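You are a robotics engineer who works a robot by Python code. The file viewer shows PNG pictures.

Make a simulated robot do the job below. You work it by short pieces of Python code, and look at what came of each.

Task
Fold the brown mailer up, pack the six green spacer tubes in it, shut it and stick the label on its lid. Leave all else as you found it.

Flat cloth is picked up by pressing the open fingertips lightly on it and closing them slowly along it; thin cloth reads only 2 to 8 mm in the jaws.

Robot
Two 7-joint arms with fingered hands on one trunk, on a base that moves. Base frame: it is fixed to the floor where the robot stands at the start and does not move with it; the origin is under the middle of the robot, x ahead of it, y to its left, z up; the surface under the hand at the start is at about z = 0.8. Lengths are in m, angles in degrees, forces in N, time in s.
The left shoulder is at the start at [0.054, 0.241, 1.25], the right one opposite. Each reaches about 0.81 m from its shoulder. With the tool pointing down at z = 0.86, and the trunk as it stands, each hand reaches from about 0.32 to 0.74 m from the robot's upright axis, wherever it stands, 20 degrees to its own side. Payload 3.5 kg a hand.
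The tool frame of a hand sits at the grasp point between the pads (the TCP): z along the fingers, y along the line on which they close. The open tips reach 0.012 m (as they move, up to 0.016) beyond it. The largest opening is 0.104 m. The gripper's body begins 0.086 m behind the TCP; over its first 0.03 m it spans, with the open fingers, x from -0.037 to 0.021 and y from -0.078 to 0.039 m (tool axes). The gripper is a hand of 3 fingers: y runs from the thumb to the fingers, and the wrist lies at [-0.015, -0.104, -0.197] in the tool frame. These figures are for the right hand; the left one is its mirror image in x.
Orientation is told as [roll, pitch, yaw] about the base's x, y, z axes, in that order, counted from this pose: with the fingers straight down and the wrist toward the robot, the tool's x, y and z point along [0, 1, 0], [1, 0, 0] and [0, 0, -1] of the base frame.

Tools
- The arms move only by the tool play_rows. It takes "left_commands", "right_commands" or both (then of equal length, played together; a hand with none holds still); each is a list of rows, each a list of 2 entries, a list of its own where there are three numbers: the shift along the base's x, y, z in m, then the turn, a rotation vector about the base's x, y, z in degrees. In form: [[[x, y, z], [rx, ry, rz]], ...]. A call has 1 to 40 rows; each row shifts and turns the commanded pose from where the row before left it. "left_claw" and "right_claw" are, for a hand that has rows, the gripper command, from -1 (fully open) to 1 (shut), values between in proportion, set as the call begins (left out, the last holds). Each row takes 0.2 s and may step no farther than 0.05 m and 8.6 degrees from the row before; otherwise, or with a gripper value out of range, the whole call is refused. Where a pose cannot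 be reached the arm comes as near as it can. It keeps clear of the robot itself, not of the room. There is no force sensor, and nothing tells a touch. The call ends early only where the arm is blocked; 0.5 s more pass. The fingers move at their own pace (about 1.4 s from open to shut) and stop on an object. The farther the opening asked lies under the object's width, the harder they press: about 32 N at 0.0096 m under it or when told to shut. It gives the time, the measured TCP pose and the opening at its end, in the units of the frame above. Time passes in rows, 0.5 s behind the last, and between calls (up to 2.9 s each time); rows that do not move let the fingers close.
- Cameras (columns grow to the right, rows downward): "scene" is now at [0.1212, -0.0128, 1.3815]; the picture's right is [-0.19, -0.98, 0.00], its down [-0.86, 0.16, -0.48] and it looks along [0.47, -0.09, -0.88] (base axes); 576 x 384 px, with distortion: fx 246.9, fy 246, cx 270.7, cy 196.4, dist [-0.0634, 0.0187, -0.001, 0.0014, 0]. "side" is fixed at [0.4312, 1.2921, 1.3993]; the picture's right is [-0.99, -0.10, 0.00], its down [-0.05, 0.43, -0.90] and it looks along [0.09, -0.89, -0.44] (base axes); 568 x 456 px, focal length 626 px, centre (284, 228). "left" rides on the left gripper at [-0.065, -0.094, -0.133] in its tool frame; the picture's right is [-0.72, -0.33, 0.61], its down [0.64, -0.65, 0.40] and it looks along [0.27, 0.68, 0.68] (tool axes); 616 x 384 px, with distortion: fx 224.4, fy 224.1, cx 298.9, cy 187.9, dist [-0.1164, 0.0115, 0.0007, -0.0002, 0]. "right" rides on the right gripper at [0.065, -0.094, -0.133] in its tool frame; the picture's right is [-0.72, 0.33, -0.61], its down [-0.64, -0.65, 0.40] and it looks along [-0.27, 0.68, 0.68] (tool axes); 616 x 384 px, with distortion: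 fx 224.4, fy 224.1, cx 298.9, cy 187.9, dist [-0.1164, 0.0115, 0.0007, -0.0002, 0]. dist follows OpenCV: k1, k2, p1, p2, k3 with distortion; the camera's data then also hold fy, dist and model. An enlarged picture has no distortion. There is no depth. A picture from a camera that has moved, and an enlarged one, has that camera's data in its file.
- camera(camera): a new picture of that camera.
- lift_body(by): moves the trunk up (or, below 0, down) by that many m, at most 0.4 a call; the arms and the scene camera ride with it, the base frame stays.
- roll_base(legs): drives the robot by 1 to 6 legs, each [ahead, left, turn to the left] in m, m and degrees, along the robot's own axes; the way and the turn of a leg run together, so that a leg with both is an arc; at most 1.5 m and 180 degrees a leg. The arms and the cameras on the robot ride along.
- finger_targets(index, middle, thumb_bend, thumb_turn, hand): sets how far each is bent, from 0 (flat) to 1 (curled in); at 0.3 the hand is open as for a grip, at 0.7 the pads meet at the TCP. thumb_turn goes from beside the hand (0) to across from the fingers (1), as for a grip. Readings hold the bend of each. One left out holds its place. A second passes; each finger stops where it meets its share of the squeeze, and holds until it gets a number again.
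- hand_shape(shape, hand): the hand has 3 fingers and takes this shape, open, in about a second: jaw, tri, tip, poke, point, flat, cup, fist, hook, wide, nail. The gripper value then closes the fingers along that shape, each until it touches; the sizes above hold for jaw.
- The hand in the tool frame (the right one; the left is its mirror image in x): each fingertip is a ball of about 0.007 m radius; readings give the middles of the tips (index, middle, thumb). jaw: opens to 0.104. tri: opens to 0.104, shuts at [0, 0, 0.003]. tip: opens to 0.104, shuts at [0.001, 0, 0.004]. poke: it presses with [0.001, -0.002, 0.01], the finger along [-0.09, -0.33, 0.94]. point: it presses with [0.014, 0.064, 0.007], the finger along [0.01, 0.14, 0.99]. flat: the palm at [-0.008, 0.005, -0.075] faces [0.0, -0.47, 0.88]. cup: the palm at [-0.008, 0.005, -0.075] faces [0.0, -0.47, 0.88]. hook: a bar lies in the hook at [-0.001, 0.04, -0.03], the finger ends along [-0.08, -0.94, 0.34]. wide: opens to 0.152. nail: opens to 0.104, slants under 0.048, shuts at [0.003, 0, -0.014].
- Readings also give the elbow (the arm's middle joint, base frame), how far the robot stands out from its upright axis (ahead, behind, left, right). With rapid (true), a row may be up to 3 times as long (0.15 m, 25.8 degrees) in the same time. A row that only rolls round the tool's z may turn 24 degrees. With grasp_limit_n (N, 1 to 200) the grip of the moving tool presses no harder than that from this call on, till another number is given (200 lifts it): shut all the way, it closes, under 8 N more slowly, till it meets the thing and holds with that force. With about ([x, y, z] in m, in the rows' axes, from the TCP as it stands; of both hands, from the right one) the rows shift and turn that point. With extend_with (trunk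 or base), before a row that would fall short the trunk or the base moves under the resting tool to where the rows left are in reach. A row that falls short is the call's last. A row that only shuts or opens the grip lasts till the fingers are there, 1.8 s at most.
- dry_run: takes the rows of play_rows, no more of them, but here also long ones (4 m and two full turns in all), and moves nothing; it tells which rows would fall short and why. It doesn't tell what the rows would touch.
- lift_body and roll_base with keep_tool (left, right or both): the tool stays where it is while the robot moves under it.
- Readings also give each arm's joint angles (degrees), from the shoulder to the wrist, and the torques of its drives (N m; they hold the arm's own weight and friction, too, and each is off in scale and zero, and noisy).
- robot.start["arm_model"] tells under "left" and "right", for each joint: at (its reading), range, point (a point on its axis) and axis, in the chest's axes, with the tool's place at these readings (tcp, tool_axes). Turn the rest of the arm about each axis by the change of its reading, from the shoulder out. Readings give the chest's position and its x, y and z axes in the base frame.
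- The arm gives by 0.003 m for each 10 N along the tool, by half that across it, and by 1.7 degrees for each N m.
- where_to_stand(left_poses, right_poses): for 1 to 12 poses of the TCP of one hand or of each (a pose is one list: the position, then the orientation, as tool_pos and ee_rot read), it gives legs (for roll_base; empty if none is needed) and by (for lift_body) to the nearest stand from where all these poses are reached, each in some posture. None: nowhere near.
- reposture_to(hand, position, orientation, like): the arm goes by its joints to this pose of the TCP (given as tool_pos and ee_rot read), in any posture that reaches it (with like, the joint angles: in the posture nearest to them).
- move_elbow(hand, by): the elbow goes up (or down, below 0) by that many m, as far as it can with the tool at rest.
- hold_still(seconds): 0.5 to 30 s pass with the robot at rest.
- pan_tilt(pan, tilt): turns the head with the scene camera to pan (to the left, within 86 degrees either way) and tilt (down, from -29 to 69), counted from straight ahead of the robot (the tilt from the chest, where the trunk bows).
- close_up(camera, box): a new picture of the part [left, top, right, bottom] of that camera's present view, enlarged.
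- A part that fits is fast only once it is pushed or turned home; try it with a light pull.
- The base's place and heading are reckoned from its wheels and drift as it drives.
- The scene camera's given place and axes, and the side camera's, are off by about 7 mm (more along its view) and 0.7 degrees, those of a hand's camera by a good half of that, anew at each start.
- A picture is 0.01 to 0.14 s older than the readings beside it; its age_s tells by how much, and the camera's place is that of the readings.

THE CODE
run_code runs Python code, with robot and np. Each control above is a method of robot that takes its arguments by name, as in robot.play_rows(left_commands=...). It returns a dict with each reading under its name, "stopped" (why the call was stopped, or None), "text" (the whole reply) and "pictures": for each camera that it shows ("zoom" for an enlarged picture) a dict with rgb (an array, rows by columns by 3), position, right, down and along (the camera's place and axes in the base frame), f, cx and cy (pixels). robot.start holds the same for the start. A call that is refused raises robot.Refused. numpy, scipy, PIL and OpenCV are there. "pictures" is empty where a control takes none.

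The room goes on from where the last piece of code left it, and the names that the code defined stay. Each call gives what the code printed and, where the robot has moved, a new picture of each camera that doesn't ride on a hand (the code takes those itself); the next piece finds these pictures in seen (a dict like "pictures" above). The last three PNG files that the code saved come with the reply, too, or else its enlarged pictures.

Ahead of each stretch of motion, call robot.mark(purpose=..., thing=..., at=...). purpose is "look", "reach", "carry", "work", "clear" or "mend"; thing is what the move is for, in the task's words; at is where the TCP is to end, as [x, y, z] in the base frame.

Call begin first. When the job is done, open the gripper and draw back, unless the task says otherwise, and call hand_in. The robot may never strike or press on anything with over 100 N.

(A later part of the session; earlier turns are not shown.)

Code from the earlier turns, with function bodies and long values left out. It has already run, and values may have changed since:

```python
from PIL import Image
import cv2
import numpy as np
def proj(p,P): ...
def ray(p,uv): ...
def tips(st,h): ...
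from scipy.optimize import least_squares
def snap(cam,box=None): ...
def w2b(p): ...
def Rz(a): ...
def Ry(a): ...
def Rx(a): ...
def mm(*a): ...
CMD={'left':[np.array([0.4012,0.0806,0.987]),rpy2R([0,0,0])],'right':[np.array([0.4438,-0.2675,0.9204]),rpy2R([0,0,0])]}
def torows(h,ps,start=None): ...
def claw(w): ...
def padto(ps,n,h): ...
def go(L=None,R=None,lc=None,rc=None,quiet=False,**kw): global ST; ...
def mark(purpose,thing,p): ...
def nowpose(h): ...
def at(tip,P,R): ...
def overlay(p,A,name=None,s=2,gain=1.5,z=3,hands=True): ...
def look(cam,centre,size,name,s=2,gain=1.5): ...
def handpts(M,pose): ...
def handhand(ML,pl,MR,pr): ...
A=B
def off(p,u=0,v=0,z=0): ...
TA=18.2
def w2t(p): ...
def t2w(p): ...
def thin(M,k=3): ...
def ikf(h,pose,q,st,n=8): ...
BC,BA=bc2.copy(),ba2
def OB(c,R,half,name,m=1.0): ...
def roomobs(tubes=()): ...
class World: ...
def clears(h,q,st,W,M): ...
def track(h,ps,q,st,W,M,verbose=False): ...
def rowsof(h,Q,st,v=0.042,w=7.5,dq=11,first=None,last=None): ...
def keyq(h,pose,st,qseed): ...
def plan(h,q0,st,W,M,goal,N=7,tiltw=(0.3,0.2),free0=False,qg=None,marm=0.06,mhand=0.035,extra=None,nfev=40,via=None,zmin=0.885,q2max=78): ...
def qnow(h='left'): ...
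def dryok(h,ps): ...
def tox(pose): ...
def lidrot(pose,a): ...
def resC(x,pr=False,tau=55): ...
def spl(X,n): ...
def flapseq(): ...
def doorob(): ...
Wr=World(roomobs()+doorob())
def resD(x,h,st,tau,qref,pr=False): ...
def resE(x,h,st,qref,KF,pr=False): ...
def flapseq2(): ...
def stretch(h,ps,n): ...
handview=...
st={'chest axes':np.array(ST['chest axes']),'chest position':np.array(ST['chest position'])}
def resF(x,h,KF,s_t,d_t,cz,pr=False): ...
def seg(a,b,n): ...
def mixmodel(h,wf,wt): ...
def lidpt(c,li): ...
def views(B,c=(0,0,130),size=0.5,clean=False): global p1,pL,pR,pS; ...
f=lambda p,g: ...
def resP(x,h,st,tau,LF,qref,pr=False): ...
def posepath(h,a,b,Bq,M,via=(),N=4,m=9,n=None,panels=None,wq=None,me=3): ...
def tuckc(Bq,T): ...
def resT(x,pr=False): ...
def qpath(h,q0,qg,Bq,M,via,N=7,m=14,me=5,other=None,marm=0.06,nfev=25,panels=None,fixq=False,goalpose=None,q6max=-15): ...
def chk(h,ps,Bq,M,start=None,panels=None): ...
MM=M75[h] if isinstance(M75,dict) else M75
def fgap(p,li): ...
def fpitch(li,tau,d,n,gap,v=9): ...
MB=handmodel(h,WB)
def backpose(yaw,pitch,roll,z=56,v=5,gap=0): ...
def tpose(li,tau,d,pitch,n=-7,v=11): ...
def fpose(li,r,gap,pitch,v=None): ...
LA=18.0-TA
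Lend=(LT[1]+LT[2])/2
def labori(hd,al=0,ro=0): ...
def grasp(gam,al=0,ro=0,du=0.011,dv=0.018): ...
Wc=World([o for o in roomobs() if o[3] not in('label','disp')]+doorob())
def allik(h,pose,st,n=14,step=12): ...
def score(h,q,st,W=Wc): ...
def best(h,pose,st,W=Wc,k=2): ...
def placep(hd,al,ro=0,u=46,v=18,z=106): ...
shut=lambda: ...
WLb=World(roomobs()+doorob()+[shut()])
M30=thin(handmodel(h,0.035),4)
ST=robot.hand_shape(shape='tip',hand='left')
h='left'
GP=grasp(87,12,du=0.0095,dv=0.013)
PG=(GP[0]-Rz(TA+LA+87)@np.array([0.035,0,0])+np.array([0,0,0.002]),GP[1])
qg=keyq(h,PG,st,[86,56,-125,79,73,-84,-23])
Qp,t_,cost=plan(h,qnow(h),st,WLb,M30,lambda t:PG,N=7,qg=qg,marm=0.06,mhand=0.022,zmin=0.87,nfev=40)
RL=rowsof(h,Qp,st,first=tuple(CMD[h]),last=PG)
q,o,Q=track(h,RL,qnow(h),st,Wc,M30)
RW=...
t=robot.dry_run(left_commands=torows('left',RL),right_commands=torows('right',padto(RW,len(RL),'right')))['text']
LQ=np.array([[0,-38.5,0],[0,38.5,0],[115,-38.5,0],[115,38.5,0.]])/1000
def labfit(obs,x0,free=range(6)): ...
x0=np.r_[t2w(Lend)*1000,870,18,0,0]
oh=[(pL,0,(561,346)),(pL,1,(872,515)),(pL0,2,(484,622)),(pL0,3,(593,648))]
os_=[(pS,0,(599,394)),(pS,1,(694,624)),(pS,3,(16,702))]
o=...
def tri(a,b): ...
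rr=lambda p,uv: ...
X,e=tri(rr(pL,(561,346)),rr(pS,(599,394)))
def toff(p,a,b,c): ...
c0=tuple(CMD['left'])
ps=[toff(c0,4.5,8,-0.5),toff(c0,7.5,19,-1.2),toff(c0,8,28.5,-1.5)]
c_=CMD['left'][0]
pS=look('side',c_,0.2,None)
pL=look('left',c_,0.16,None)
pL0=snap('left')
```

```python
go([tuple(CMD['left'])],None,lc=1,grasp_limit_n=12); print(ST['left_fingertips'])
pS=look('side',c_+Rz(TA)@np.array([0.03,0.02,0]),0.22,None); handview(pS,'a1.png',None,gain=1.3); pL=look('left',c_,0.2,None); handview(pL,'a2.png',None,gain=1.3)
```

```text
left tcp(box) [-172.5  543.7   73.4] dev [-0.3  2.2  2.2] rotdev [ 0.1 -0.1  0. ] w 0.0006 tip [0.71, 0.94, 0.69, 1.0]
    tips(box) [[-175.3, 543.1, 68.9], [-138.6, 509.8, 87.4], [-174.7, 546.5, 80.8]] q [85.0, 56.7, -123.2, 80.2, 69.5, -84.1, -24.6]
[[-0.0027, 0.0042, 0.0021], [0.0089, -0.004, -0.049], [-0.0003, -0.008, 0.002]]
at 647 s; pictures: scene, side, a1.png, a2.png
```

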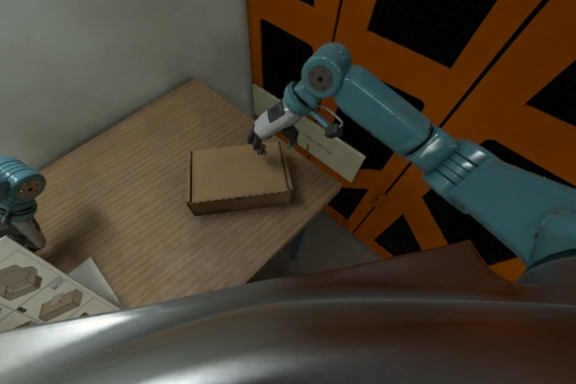

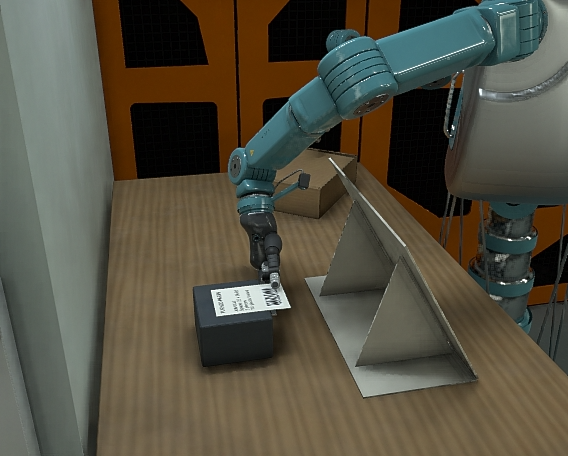

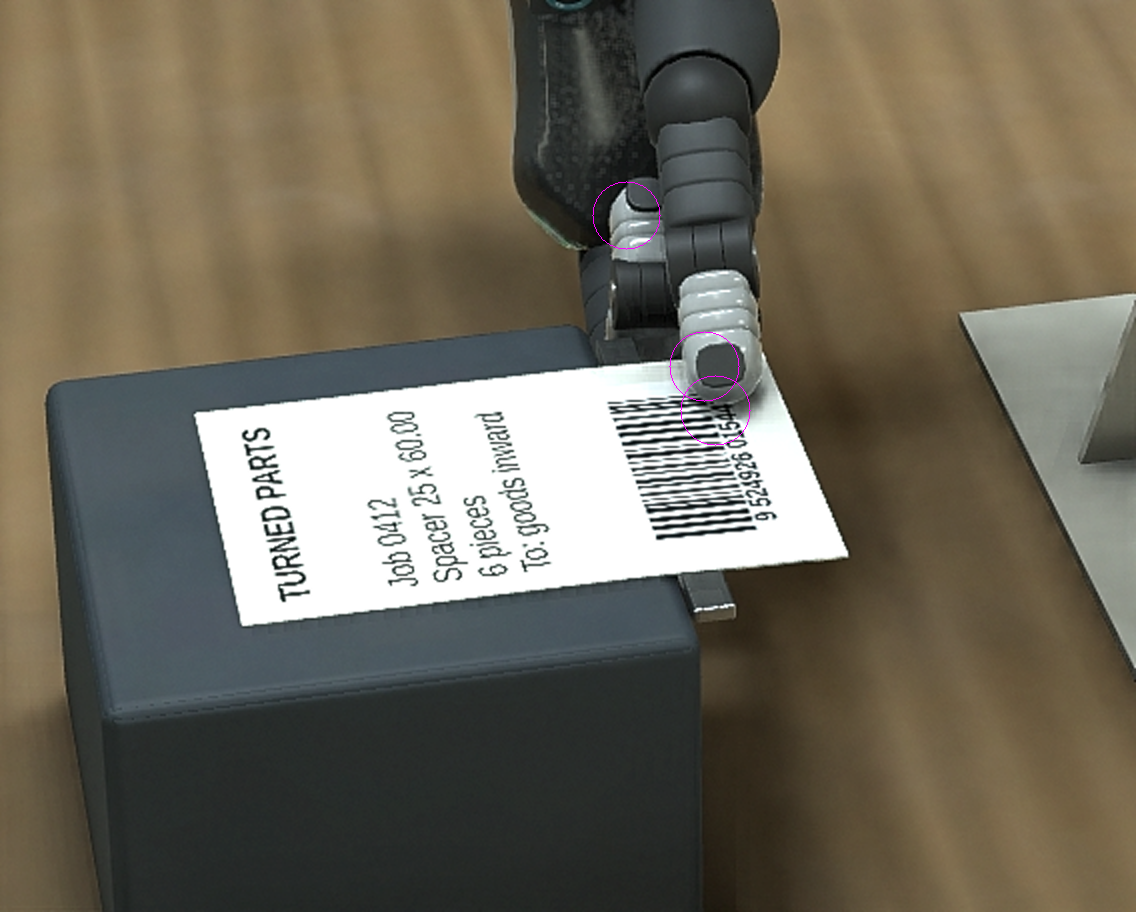

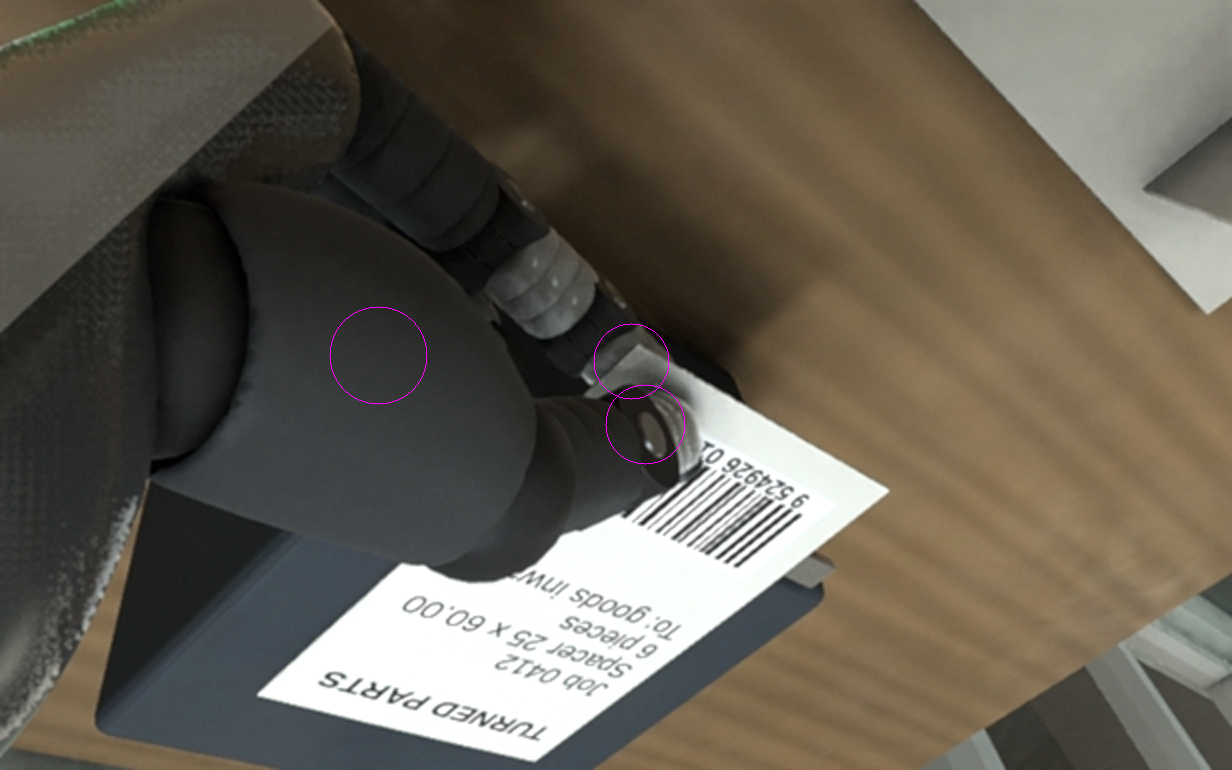

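```python
c0=tuple(CMD['left']); ps=[toff(c0,-1,0,3),toff(c0,-2.5,-0.5,7),toff(c0,-4,-1.5,12),toff(c0,-5.5,-3,18)]
mark('carry','label',mm(46,14,106))
go(ps,None); print(ST['left_fingertips'])
pS=look('side',c_+Rz(TA)@np.array([0.03,0.02,0]),0.22,None); handview(pS,'a1.png',None,gain=1.3); pL=look('left',c_+np.array([0,0,0.018]),0.24,None); handview(pL,'a2.png',None,gain=1.3)
```

```text
left tcp(box) [-175.3  536.6   89.7] dev [-0.6  0.8  0.5] rotdev [-0.2 -0.1 -0.1] w 0.0 tip [0.71, 1.0, 0.69, 1.0]
    tips(box) [[-178.2, 537.3, 87.0], [-136.3, 494.7, 104.9], [-175.8, 539.8, 96.6]] q [87.4, 58.7, -122.7, 84.6, 69.2, -87.1, -23.6]
[[-0.002, 0.0022, 0.0028], [0.0087, -0.0029, -0.0585], [0.0014, -0.0074, 0.0014]]
at 648 s; pictures: scene, side, a1.png, a2.png
```

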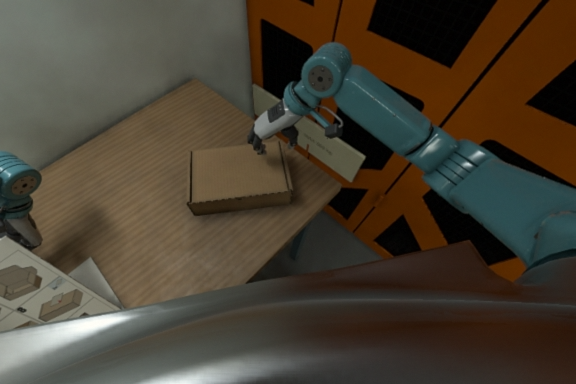

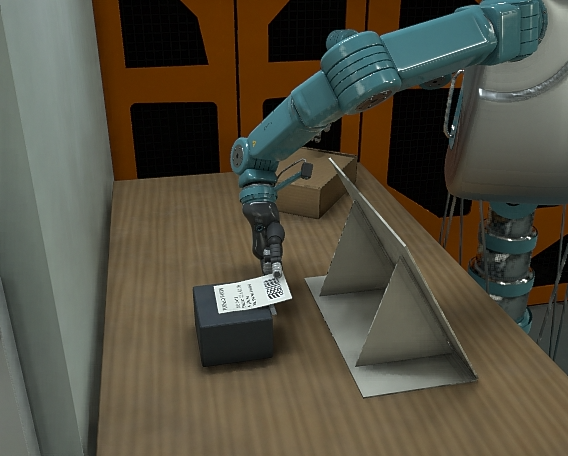

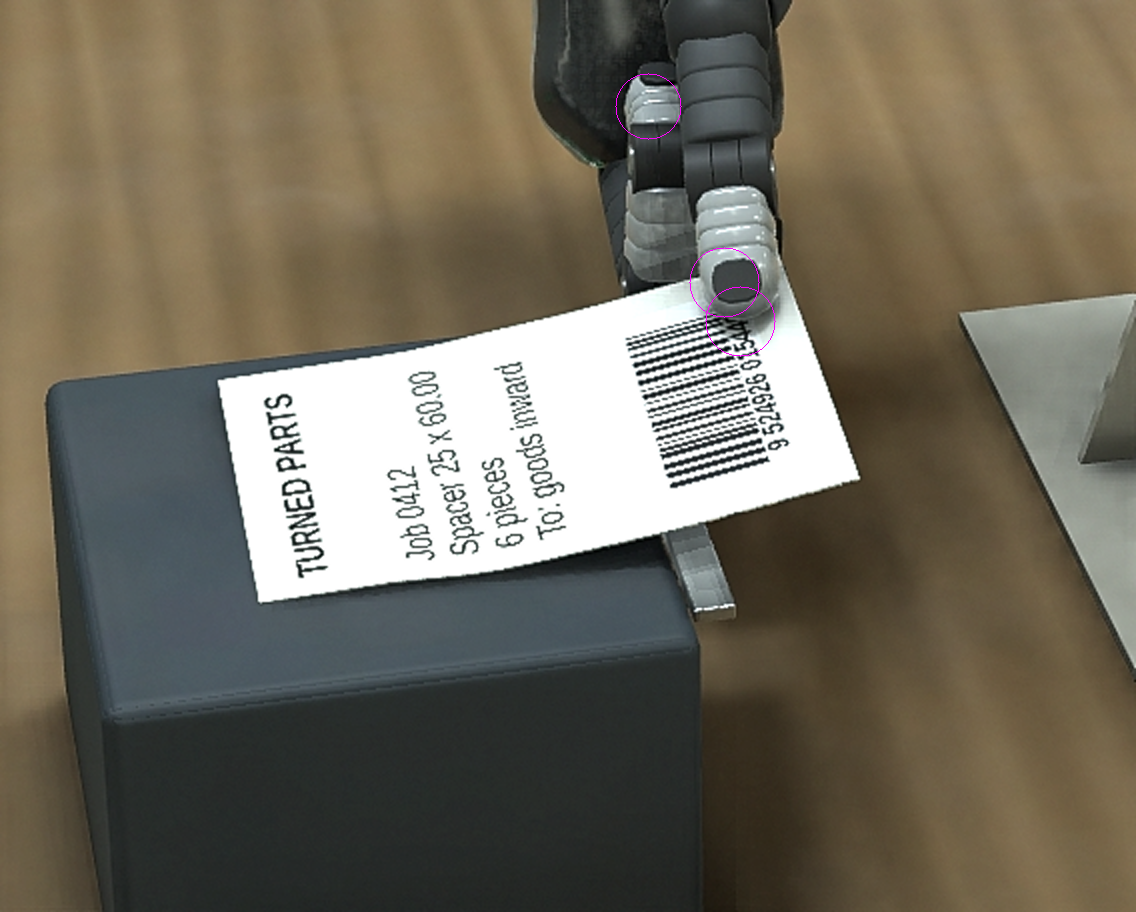

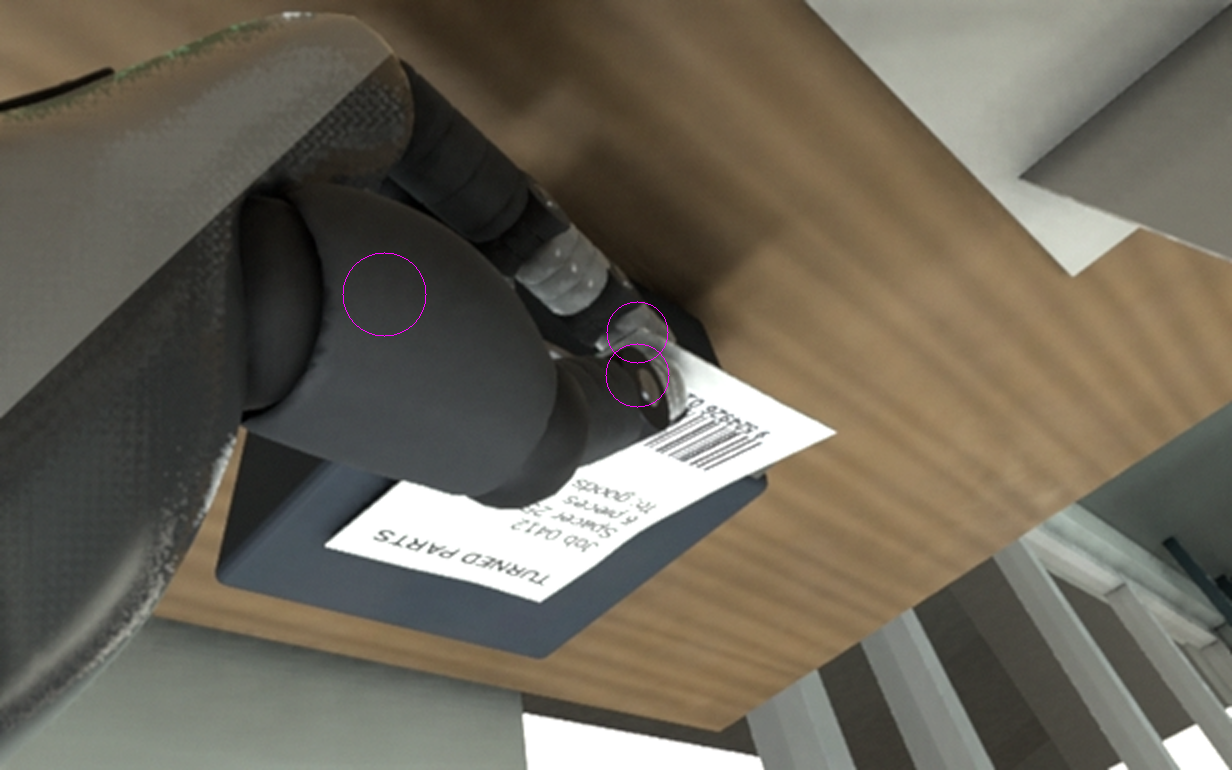

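```python
ps=[toff(c0,-6,-5,30),toff(c0,-6,-10,45),toff(c0,-6,-20,60),toff(c0,-6,-35,72)]
print(track('left',ps,qnow('left'),st,Wc,M30)[:2])
go(ps,None); print(ST['left_fingertips'])
c_=CMD['left'][0]
pS=look('side',c_+Rz(TA)@np.array([0.04,0.02,-0.02]),0.24,None); handview(pS,'a1.png',None,gain=1.3); pL=look('left',c_+Rz(TA)@np.array([0.03,0.02,-0.01]),0.24,None); handview(pL,'a2.png',None,gain=1.3)
p1=look('scene',c_+Rz(TA)@np.array([0.04,0.02,-0.02]),0.3,'a3.png',gain=1.5)
```

```text
(array([  94.3587,   58.7197, -120.5255,   90.2375,   71.8681,  -96.1119,  -22.8602]), {'err': 0.028, 'arm': 0.056, 'hand': 0.036, 'room': 0.036, 'q4': 86.726, 'lim': 18.888, 'dq': 2.491, 'ka': 'card', 'kh': 'card', 'kr': 'card'})
left tcp(box) [-155.4  509.9  146.2] dev [ 0.1 -0.2  3. ] rotdev [-0.2 -0.1 -0.1] w 0.0 tip [0.71, 1.0, 0.69, 1.0]
    tips(box) [[-158.4, 510.7, 143.5], [-116.5, 468.0, 161.4], [-155.9, 513.1, 153.1]] q [93.5, 58.7, -119.4, 89.6, 71.4, -96.3, -23.4]
[[-0.002, 0.0022, 0.0028], [0.0087, -0.0029, -0.0585], [0.0014, -0.0074, 0.0014]]
at 649 s; pictures: scene, side, a1.png, a2.png, a3.png
```

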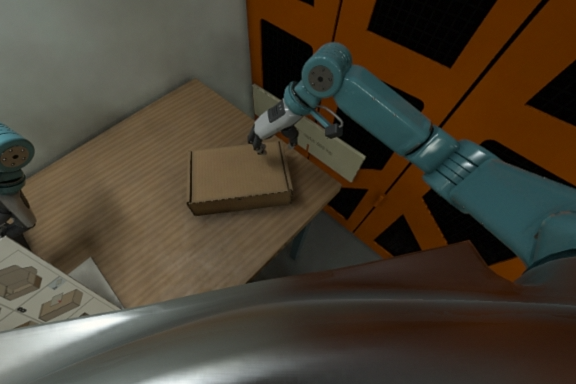

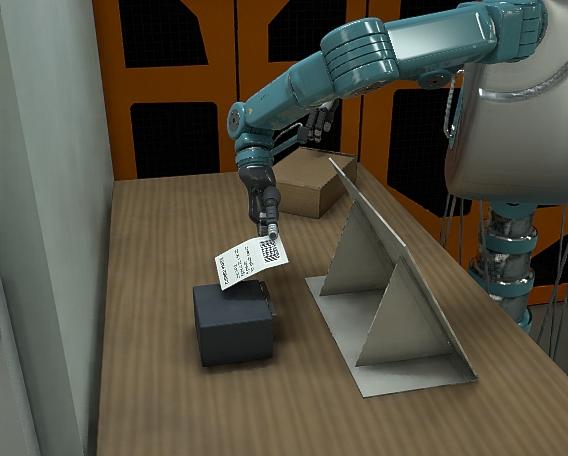

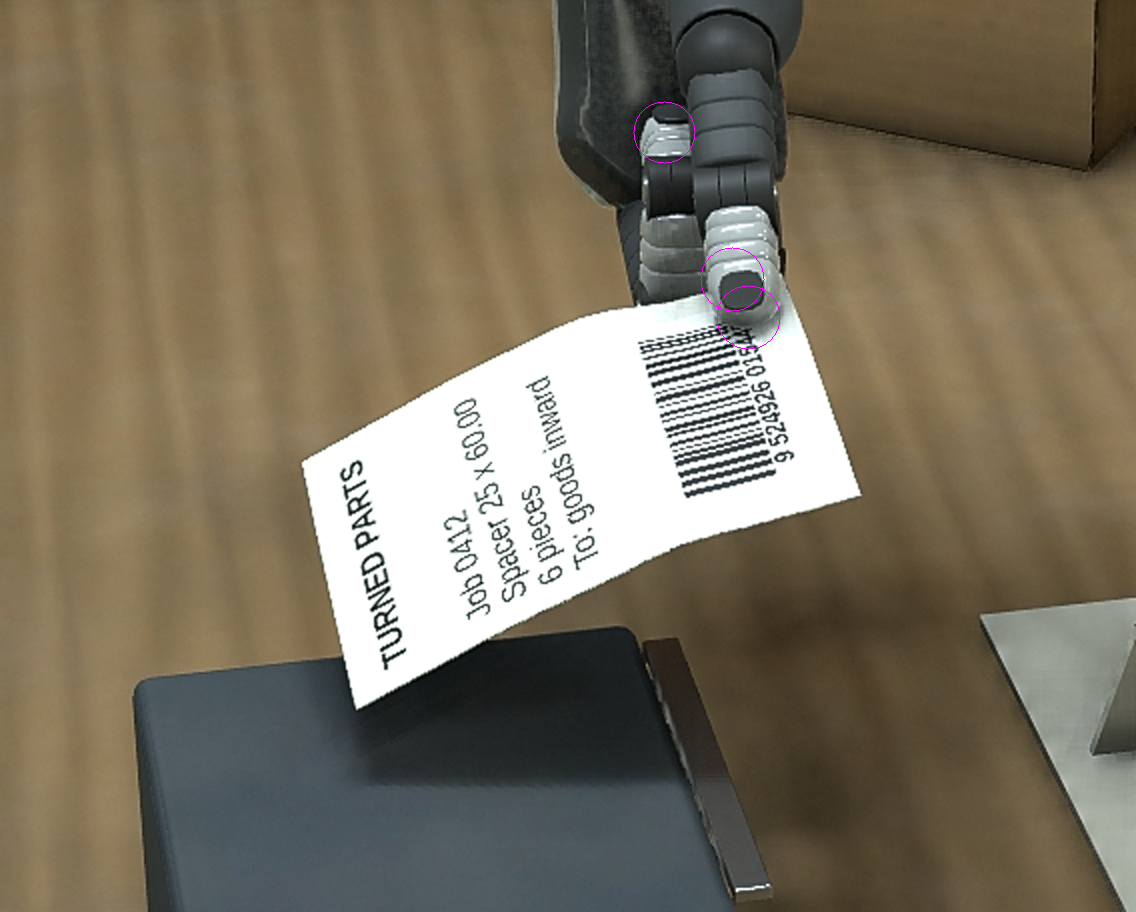

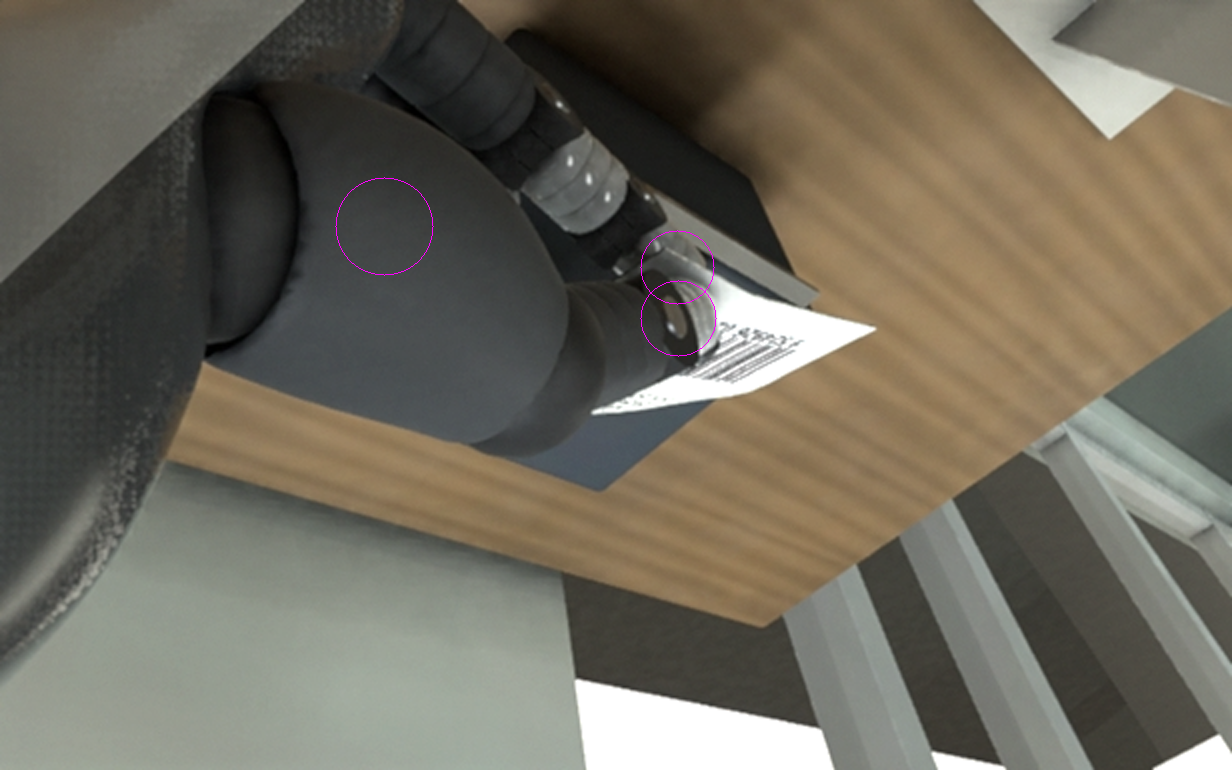

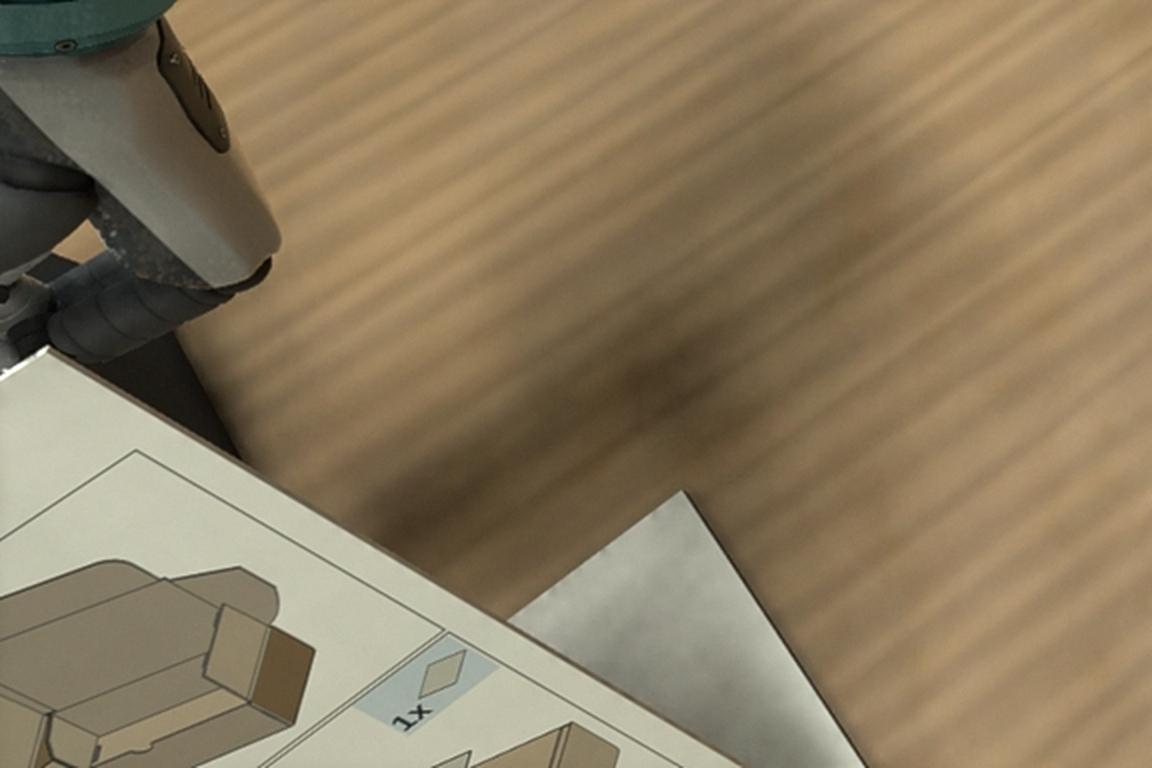

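```python
SL=115/3
def labpts(x):
    """8 points (world, m): near end, bend 1, bend 2, far end; right then left. x: pos mm, yaw, pitch, roll, two bends"""
    R=Rz(x[3])@Ry(x[4])@Rx(x[5]); c=np.zeros(3); C=[c]
    for a in (0,x[6],x[6]+x[7]): c=c+Ry(a)@np.array([SL,0,0]); C.append(c)
    return np.array([(x[:3]+R@(c+[0,s*38.5,0]))/1000 for c in C for s in (-1,1)])
def labfit2(obs,x0,prior=None):
    def f(x):
        X=labpts(x); o=[]
        for p,i,uv,w in obs:
            o_,d=ray(p,(np.array(uv,float)+.5)/2-.5); o+=list(np.cross(X[i]-o_,d)*1000*w)
        return np.r_[o,(x[6:]-x0[6:])*0.03,prior(x) if prior else []]
    r=least_squares(f,x0); print('res',np.linalg.norm(r.fun[:3*len(obs)].reshape(-1,3),axis=1).round(1)); return r.x
ob=[(pS,1,(861,495),1),(pS,7,(357,709),1),(pS,6,(302,462),1),(pS,0,(786,283),.5),(pS,3,(682,546),.4),(pS,2,(600,313),.4),(pL,1,(877,328),1),(pL,0,(662,243),1),(pL,7,(592,411),1),(pL,3,(745,394),.4)]
x=labfit2(ob,np.r_[c_*1000,18,7,8,15,3]); print(x.round(1)); X=labpts(x)
hp=nowpose('left'); LH=(X-hp[0])@hp[1]*1000; print(LH.round(1))
RLH=hp[1].T@Rz(x[3])@Ry(x[4])@Rx(x[5]); print(RLH.round(2))
```

```text
res [1.3 3.6 2.  2.9 0.6 1.1 3.2 0.8 5.5 2. ]
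[524.8 412.6 940.8  20.1   9.1 -11.4  -6.8  49.9]
[[ -8.6  -1.4  -9.2]
 [-17.6  -2.5  67.2]
 [ 29.1   3.9  -4.7]
 [ 20.1   2.8  71.8]
 [ 67.2   4.6  -0.2]
 [ 58.1   3.5  76.3]
 [ 91.1  34.3   3.1]
 [ 82.1  33.2  79.5]]
[[ 0.98 -0.12  0.14]
 [ 0.14 -0.01 -0.99]
 [ 0.12  0.99  0.  ]]
at 649 s; pictures: none, as the robot has not moved
```

```python
def labfit3(obs,x0,offcams=()):
    def f(y):
        x=y[:8]; X=labpts(x); o=[]
        for p,i,uv,w in obs:
            k=[j for j,c in enumerate(offcams) if c is p]; dlt=y[8+3*k[0]:11+3*k[0]]/1000 if k else 0
            o_,d=ray(p,(np.array(uv,float)+.5)/2-.5); o+=list(np.cross(X[i]+dlt-o_,d)*1000*w)
        return np.r_[o,(x[6:]-x0[6:])*0.05,y[8:]*0.15]
    r=least_squares(f,np.r_[x0,np.zeros(3*len(offcams))]); print('res',np.linalg.norm(r.fun[:3*len(obs)].reshape(-1,3),axis=1).round(1),r.x[8:].round(1)); return r.x[:8],r.x[8:]
def labdraw(p,X,name,gain=1.3):
    im=overlay(p,None,gain=gain); uv=(proj(p,X)+.5)*2-.5
    for a,b in ((0,1),(2,3),(4,5),(6,7),(0,2),(2,4),(4,6),(1,3),(3,5),(5,7)): cv2.line(im,tuple(int(v) for v in uv[a]),tuple(int(v) for v in uv[b]),(255,0,0),1)
    Image.fromarray(im).save(name)
ob=[(pS,1,(861,495),1),(pS,7,(357,709),1),(pS,6,(302,462),1),(pS,0,(786,283),.3),(pS,3,(682,546),.5),(pS,2,(600,313),.5),(pL,1,(877,328),1),(pL,0,(662,243),.7),(pL,3,(745,394),.5)]
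x,dl=labfit3(ob,np.r_[c_*1000,18,7,-8,15,3],[pS]); print(x.round(1)); X=labpts(x)
LH=(X-hp[0])@hp[1]*1000; print(LH.round(1)); RLH=hp[1].T@Rz(x[3])@Ry(x[4])@Rx(x[5]); print(RLH.round(2))
labdraw(pS,X+dl/1000,'a1.png'); labdraw(pL,X,'a2.png')
```

```text
res [0.3 0.7 0.8 1.1 0.4 1.  0.4 0.6 0.3] [-3.7  0.1 -1.9]
[526.1 410.1 942.9  17.1  10.5 -12.4   6.   21.4]
[[ -9.7  -3.5 -12.5]
 [-15.4  -3.4  64.3]
 [ 28.    3.1  -9.8]
 [ 22.3   3.2  67. ]
 [ 64.7  13.6  -7. ]
 [ 59.1  13.7  69.7]
 [ 95.1  36.8  -4.8]
 [ 89.5  36.9  72. ]]
[[ 0.98 -0.07  0.17]
 [ 0.17  0.   -0.99]
 [ 0.07  1.    0.01]]
at 649 s; pictures: a1.png, a2.png
```

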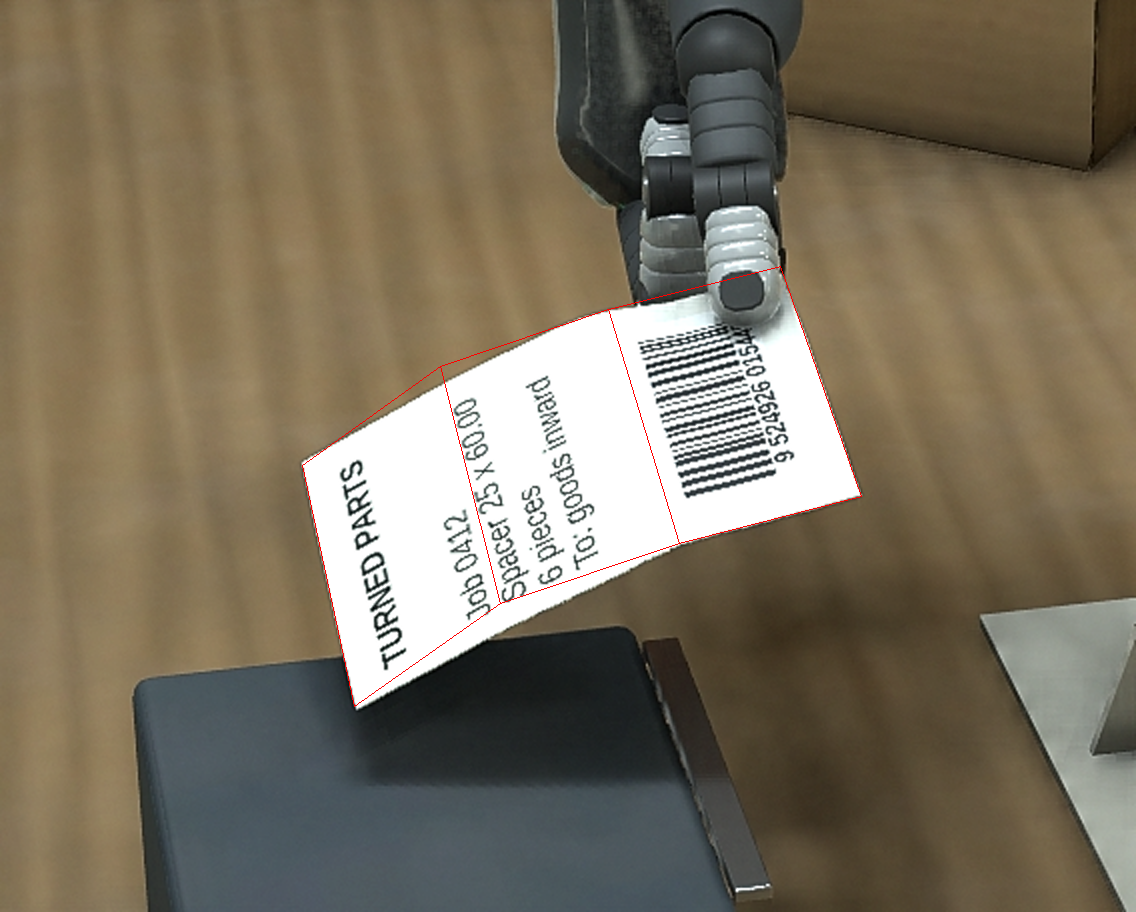

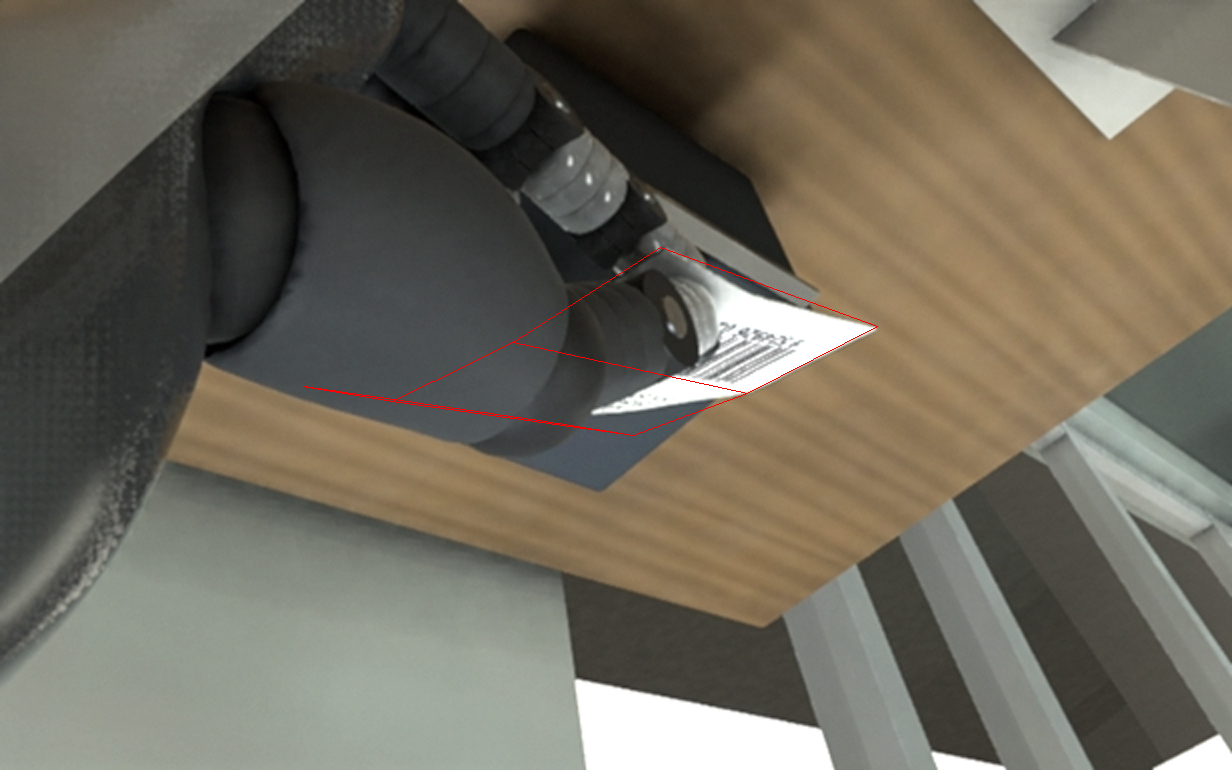

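```python
h='left'; LH=np.array([[-9.7,-3.5,-12.5],[-15.4,-3.4,64.3],[28,3.1,-9.8],[22.3,3.2,67],[62,19,-7],[57,19,69.7],[95.1,36.8,-4.8],[89.5,36.9,72]])
def labin(pose): return w2b(pose[0]+LH@pose[1].T/1000)*1000
def laypose(al,zp,ro=0,uf=-57.5):
    def mk(y): return at([0,0,0.0035],mm(y[0],y[1],zp),labori(BA+y[2],al,ro))
    def f(y): X=labin(mk(y)); return [X[6:,0].mean()-uf,X[6:,1].mean(),X[6,0]-X[7,0]]
    return mk(least_squares(f,[40,25,-94]).x)
LP=laypose(9,114); print(tox(LP).round(0),labin(LP).round(0).tolist())
HV=off(LP,0,0,28)
MLab=(np.r_[M30[0],['lab']*8],np.r_[M30[1],LH],np.r_[M30[2],np.full(8,5.)])
Xr=handpts(MB,CMD['right']); lo_,hi_=(Xr-MB[2][:,None]).min(0),(Xr+MB[2][:,None]).max(0); print(lo_.round(0),hi_.round(0))
WC=World(roomobs()[:3]+roomobs()[4:]+doorob()+[shut(),OB(mm(*((lo_+hi_)/2)),Rz(BA),(hi_-lo_)/2000,'boxRH')])
qn=qnow(h)
for _ in range(5): qn,e=ikf(h,CMD[h],qn,st)
CAR={}
for nm,seed in (('same',[85,22,-100,72,100,-58,126]),('flip',[85,23,-103,72,-72,55,-58])):
    qg=keyq(h,HV,st,seed); print(nm,qg.round(0))
    Qp,t_,cost=plan(h,qn,st,WC,MLab,lambda t:HV,N=8,qg=qg,marm=0.06,mhand=0.04,zmin=0.935,nfev=60)
    RL=rowsof(h,Qp,st,first=tuple(CMD[h]),last=HV); q,o,Q=track(h,RL,qn,st,WC,MLab); CAR[nm]=RL
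    print(round(cost),len(RL),q.round(0),o,'tilt',[round(np.degrees(np.arccos(-p[1][2,1]))) for p in RL[::3]]); print([w2b(p[0]).round(2).tolist() for p in RL[::4]])
```

```text
[ 37.  21. 115.  86. -81.   0.] [[47.0, 32.0, 120.0], [47.0, -44.0, 108.0], [9.0, 33.0, 113.0], [9.0, -43.0, 101.0], [-25.0, 35.0, 97.0], [-25.0, -41.0, 85.0], [-57.0, 38.0, 79.0], [-58.0, -38.0, 67.0]]
[-108. -224.  114.] [ 35. -38. 389.]
same [ 74.  31. -88.  74. 117. -55. 108.]
329 22 [ 75.  31. -90.  74. 119. -54. 108.] {'err': 0.078, 'arm': 0.06, 'hand': -0.01, 'room': 0.026, 'q4': 73.071, 'lim': 15.915, 'dq': 9.603, 'ka': 'card', 'kh': 'boxRH', 'kr': 'disp'} tilt [15, 27, 35, 38, 35, 26, 16, 9]
[[-0.14, 0.48, 0.15], [-0.1, 0.37, 0.15], [-0.07, 0.3, 0.15], [-0.05, 0.22, 0.15], [-0.02, 0.15, 0.15], [0.02, 0.06, 0.15]]
flip [ 76.  31. -92.  74. -59.  53. -73.]
398 32 [  92.   27. -119.   74.  -30.   42.  -87.] {'err': 0.1, 'arm': 0.053, 'hand': -0.01, 'room': 0.023, 'q4': 73.795, 'lim': 18.984, 'dq': 7.633, 'ka': 'card', 'kh': 'boxRH', 'kr': 'disp'} tilt [13, 22, 34, 46, 55, 54, 48, 37, 24, 11, 7]
[[-0.14, 0.49, 0.14], [-0.07, 0.41, 0.14], [-0.02, 0.34, 0.14], [0.03, 0.25, 0.15], [0.06, 0.2, 0.16], [0.06, 0.17, 0.17], [0.06, 0.13, 0.16], [0.05, 0.09, 0.16]]
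at 649 s; pictures: none, as the robot has not moved
```

```python
WC=World(roomobs()[:3]+roomobs()[4:]+doorob()+[shut()]); qg=keyq(h,HV,st,[80,28,-95,74,110,-55,112])
Qp,t_,cost=plan(h,qn,st,WC,MLab,lambda t:HV,N=8,qg=qg,marm=0.06,mhand=0.05,zmin=0.945,nfev=60)
RL=rowsof(h,Qp,st,first=tuple(CMD[h]),last=HV); q,o,Q=track(h,RL,qn,st,WC,MLab); print(len(RL),q.round(0),o)
D=np.array([clears(h,qq,st,WC,MLab)[3] for qq in Q]); print(dict(zip(WC.n,D.min(0).round(3))))
print('hands',min(handhand(MLab,p,thin(MB),CMD['right']) for p in RL),'z',[round(p[0][2],3) for p in RL[::3]],'tilt',max(round(np.degrees(np.arccos(-p[1][2,1]))) for p in RL))
if dryok(h,RL) and D.min()>0.012 and o['arm']>0.05:
    mark('carry','label',LP[0])
    go(RL,None); print(ST['left_fingertips'])
    p1=look('scene',mm(0,0,110),0.34,'a1.png',gain=1.4); pS=look('side',mm(0,0,110),0.28,'a2.png',gain=1.3); pR=snap('right'); pL=snap('left')
    Image.fromarray(np.vstack([overlay(pL,None,gain=1.3),overlay(pR,None,gain=1.3)])).save('a3.png')
```

```text
22 [ 76.  31. -91.  74. 120. -53. 107.] {'err': 0.076, 'arm': 0.063, 'hand': 0.014, 'room': 0.029, 'q4': 72.483, 'lim': 15.349, 'dq': 9.415, 'ka': 'card', 'kh': 'box', 'kr': 'disp'}
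{'card': np.float64(0.054), 'ribs': np.float64(0.049), 'disp': np.float64(0.029), 'wall': np.float64(0.195), 'door': np.float64(0.385), 'box': np.float64(0.014)}
hands 5.7 z [np.float64(0.948), np.float64(0.96), np.float64(0.961), np.float64(0.96), np.float64(0.959), np.float64(0.958), np.float64(0.959), np.float64(0.943)] tilt 38
left tcp(box) [ 36.3  19.7 142.3] dev [-0.2 -0.8 -0.2] rotdev [ 0.   0.  -0.2] w 0.0 tip [0.71, 1.0, 0.69, 1.0]
    tips(box) [[37.6, 17.5, 138.8], [32.1, 77.6, 154.3], [36.9, 16.4, 148.9]] q [75.8, 30.6, -91.4, 73.1, 120.6, -53.4, 106.7]
[[-0.0014, 0.0031, 0.0027], [0.0087, -0.0029, -0.0585], [-0.0008, -0.007, 0.0022]]
at 654 s; pictures: scene, side, a1.png, a2.png, a3.png
```

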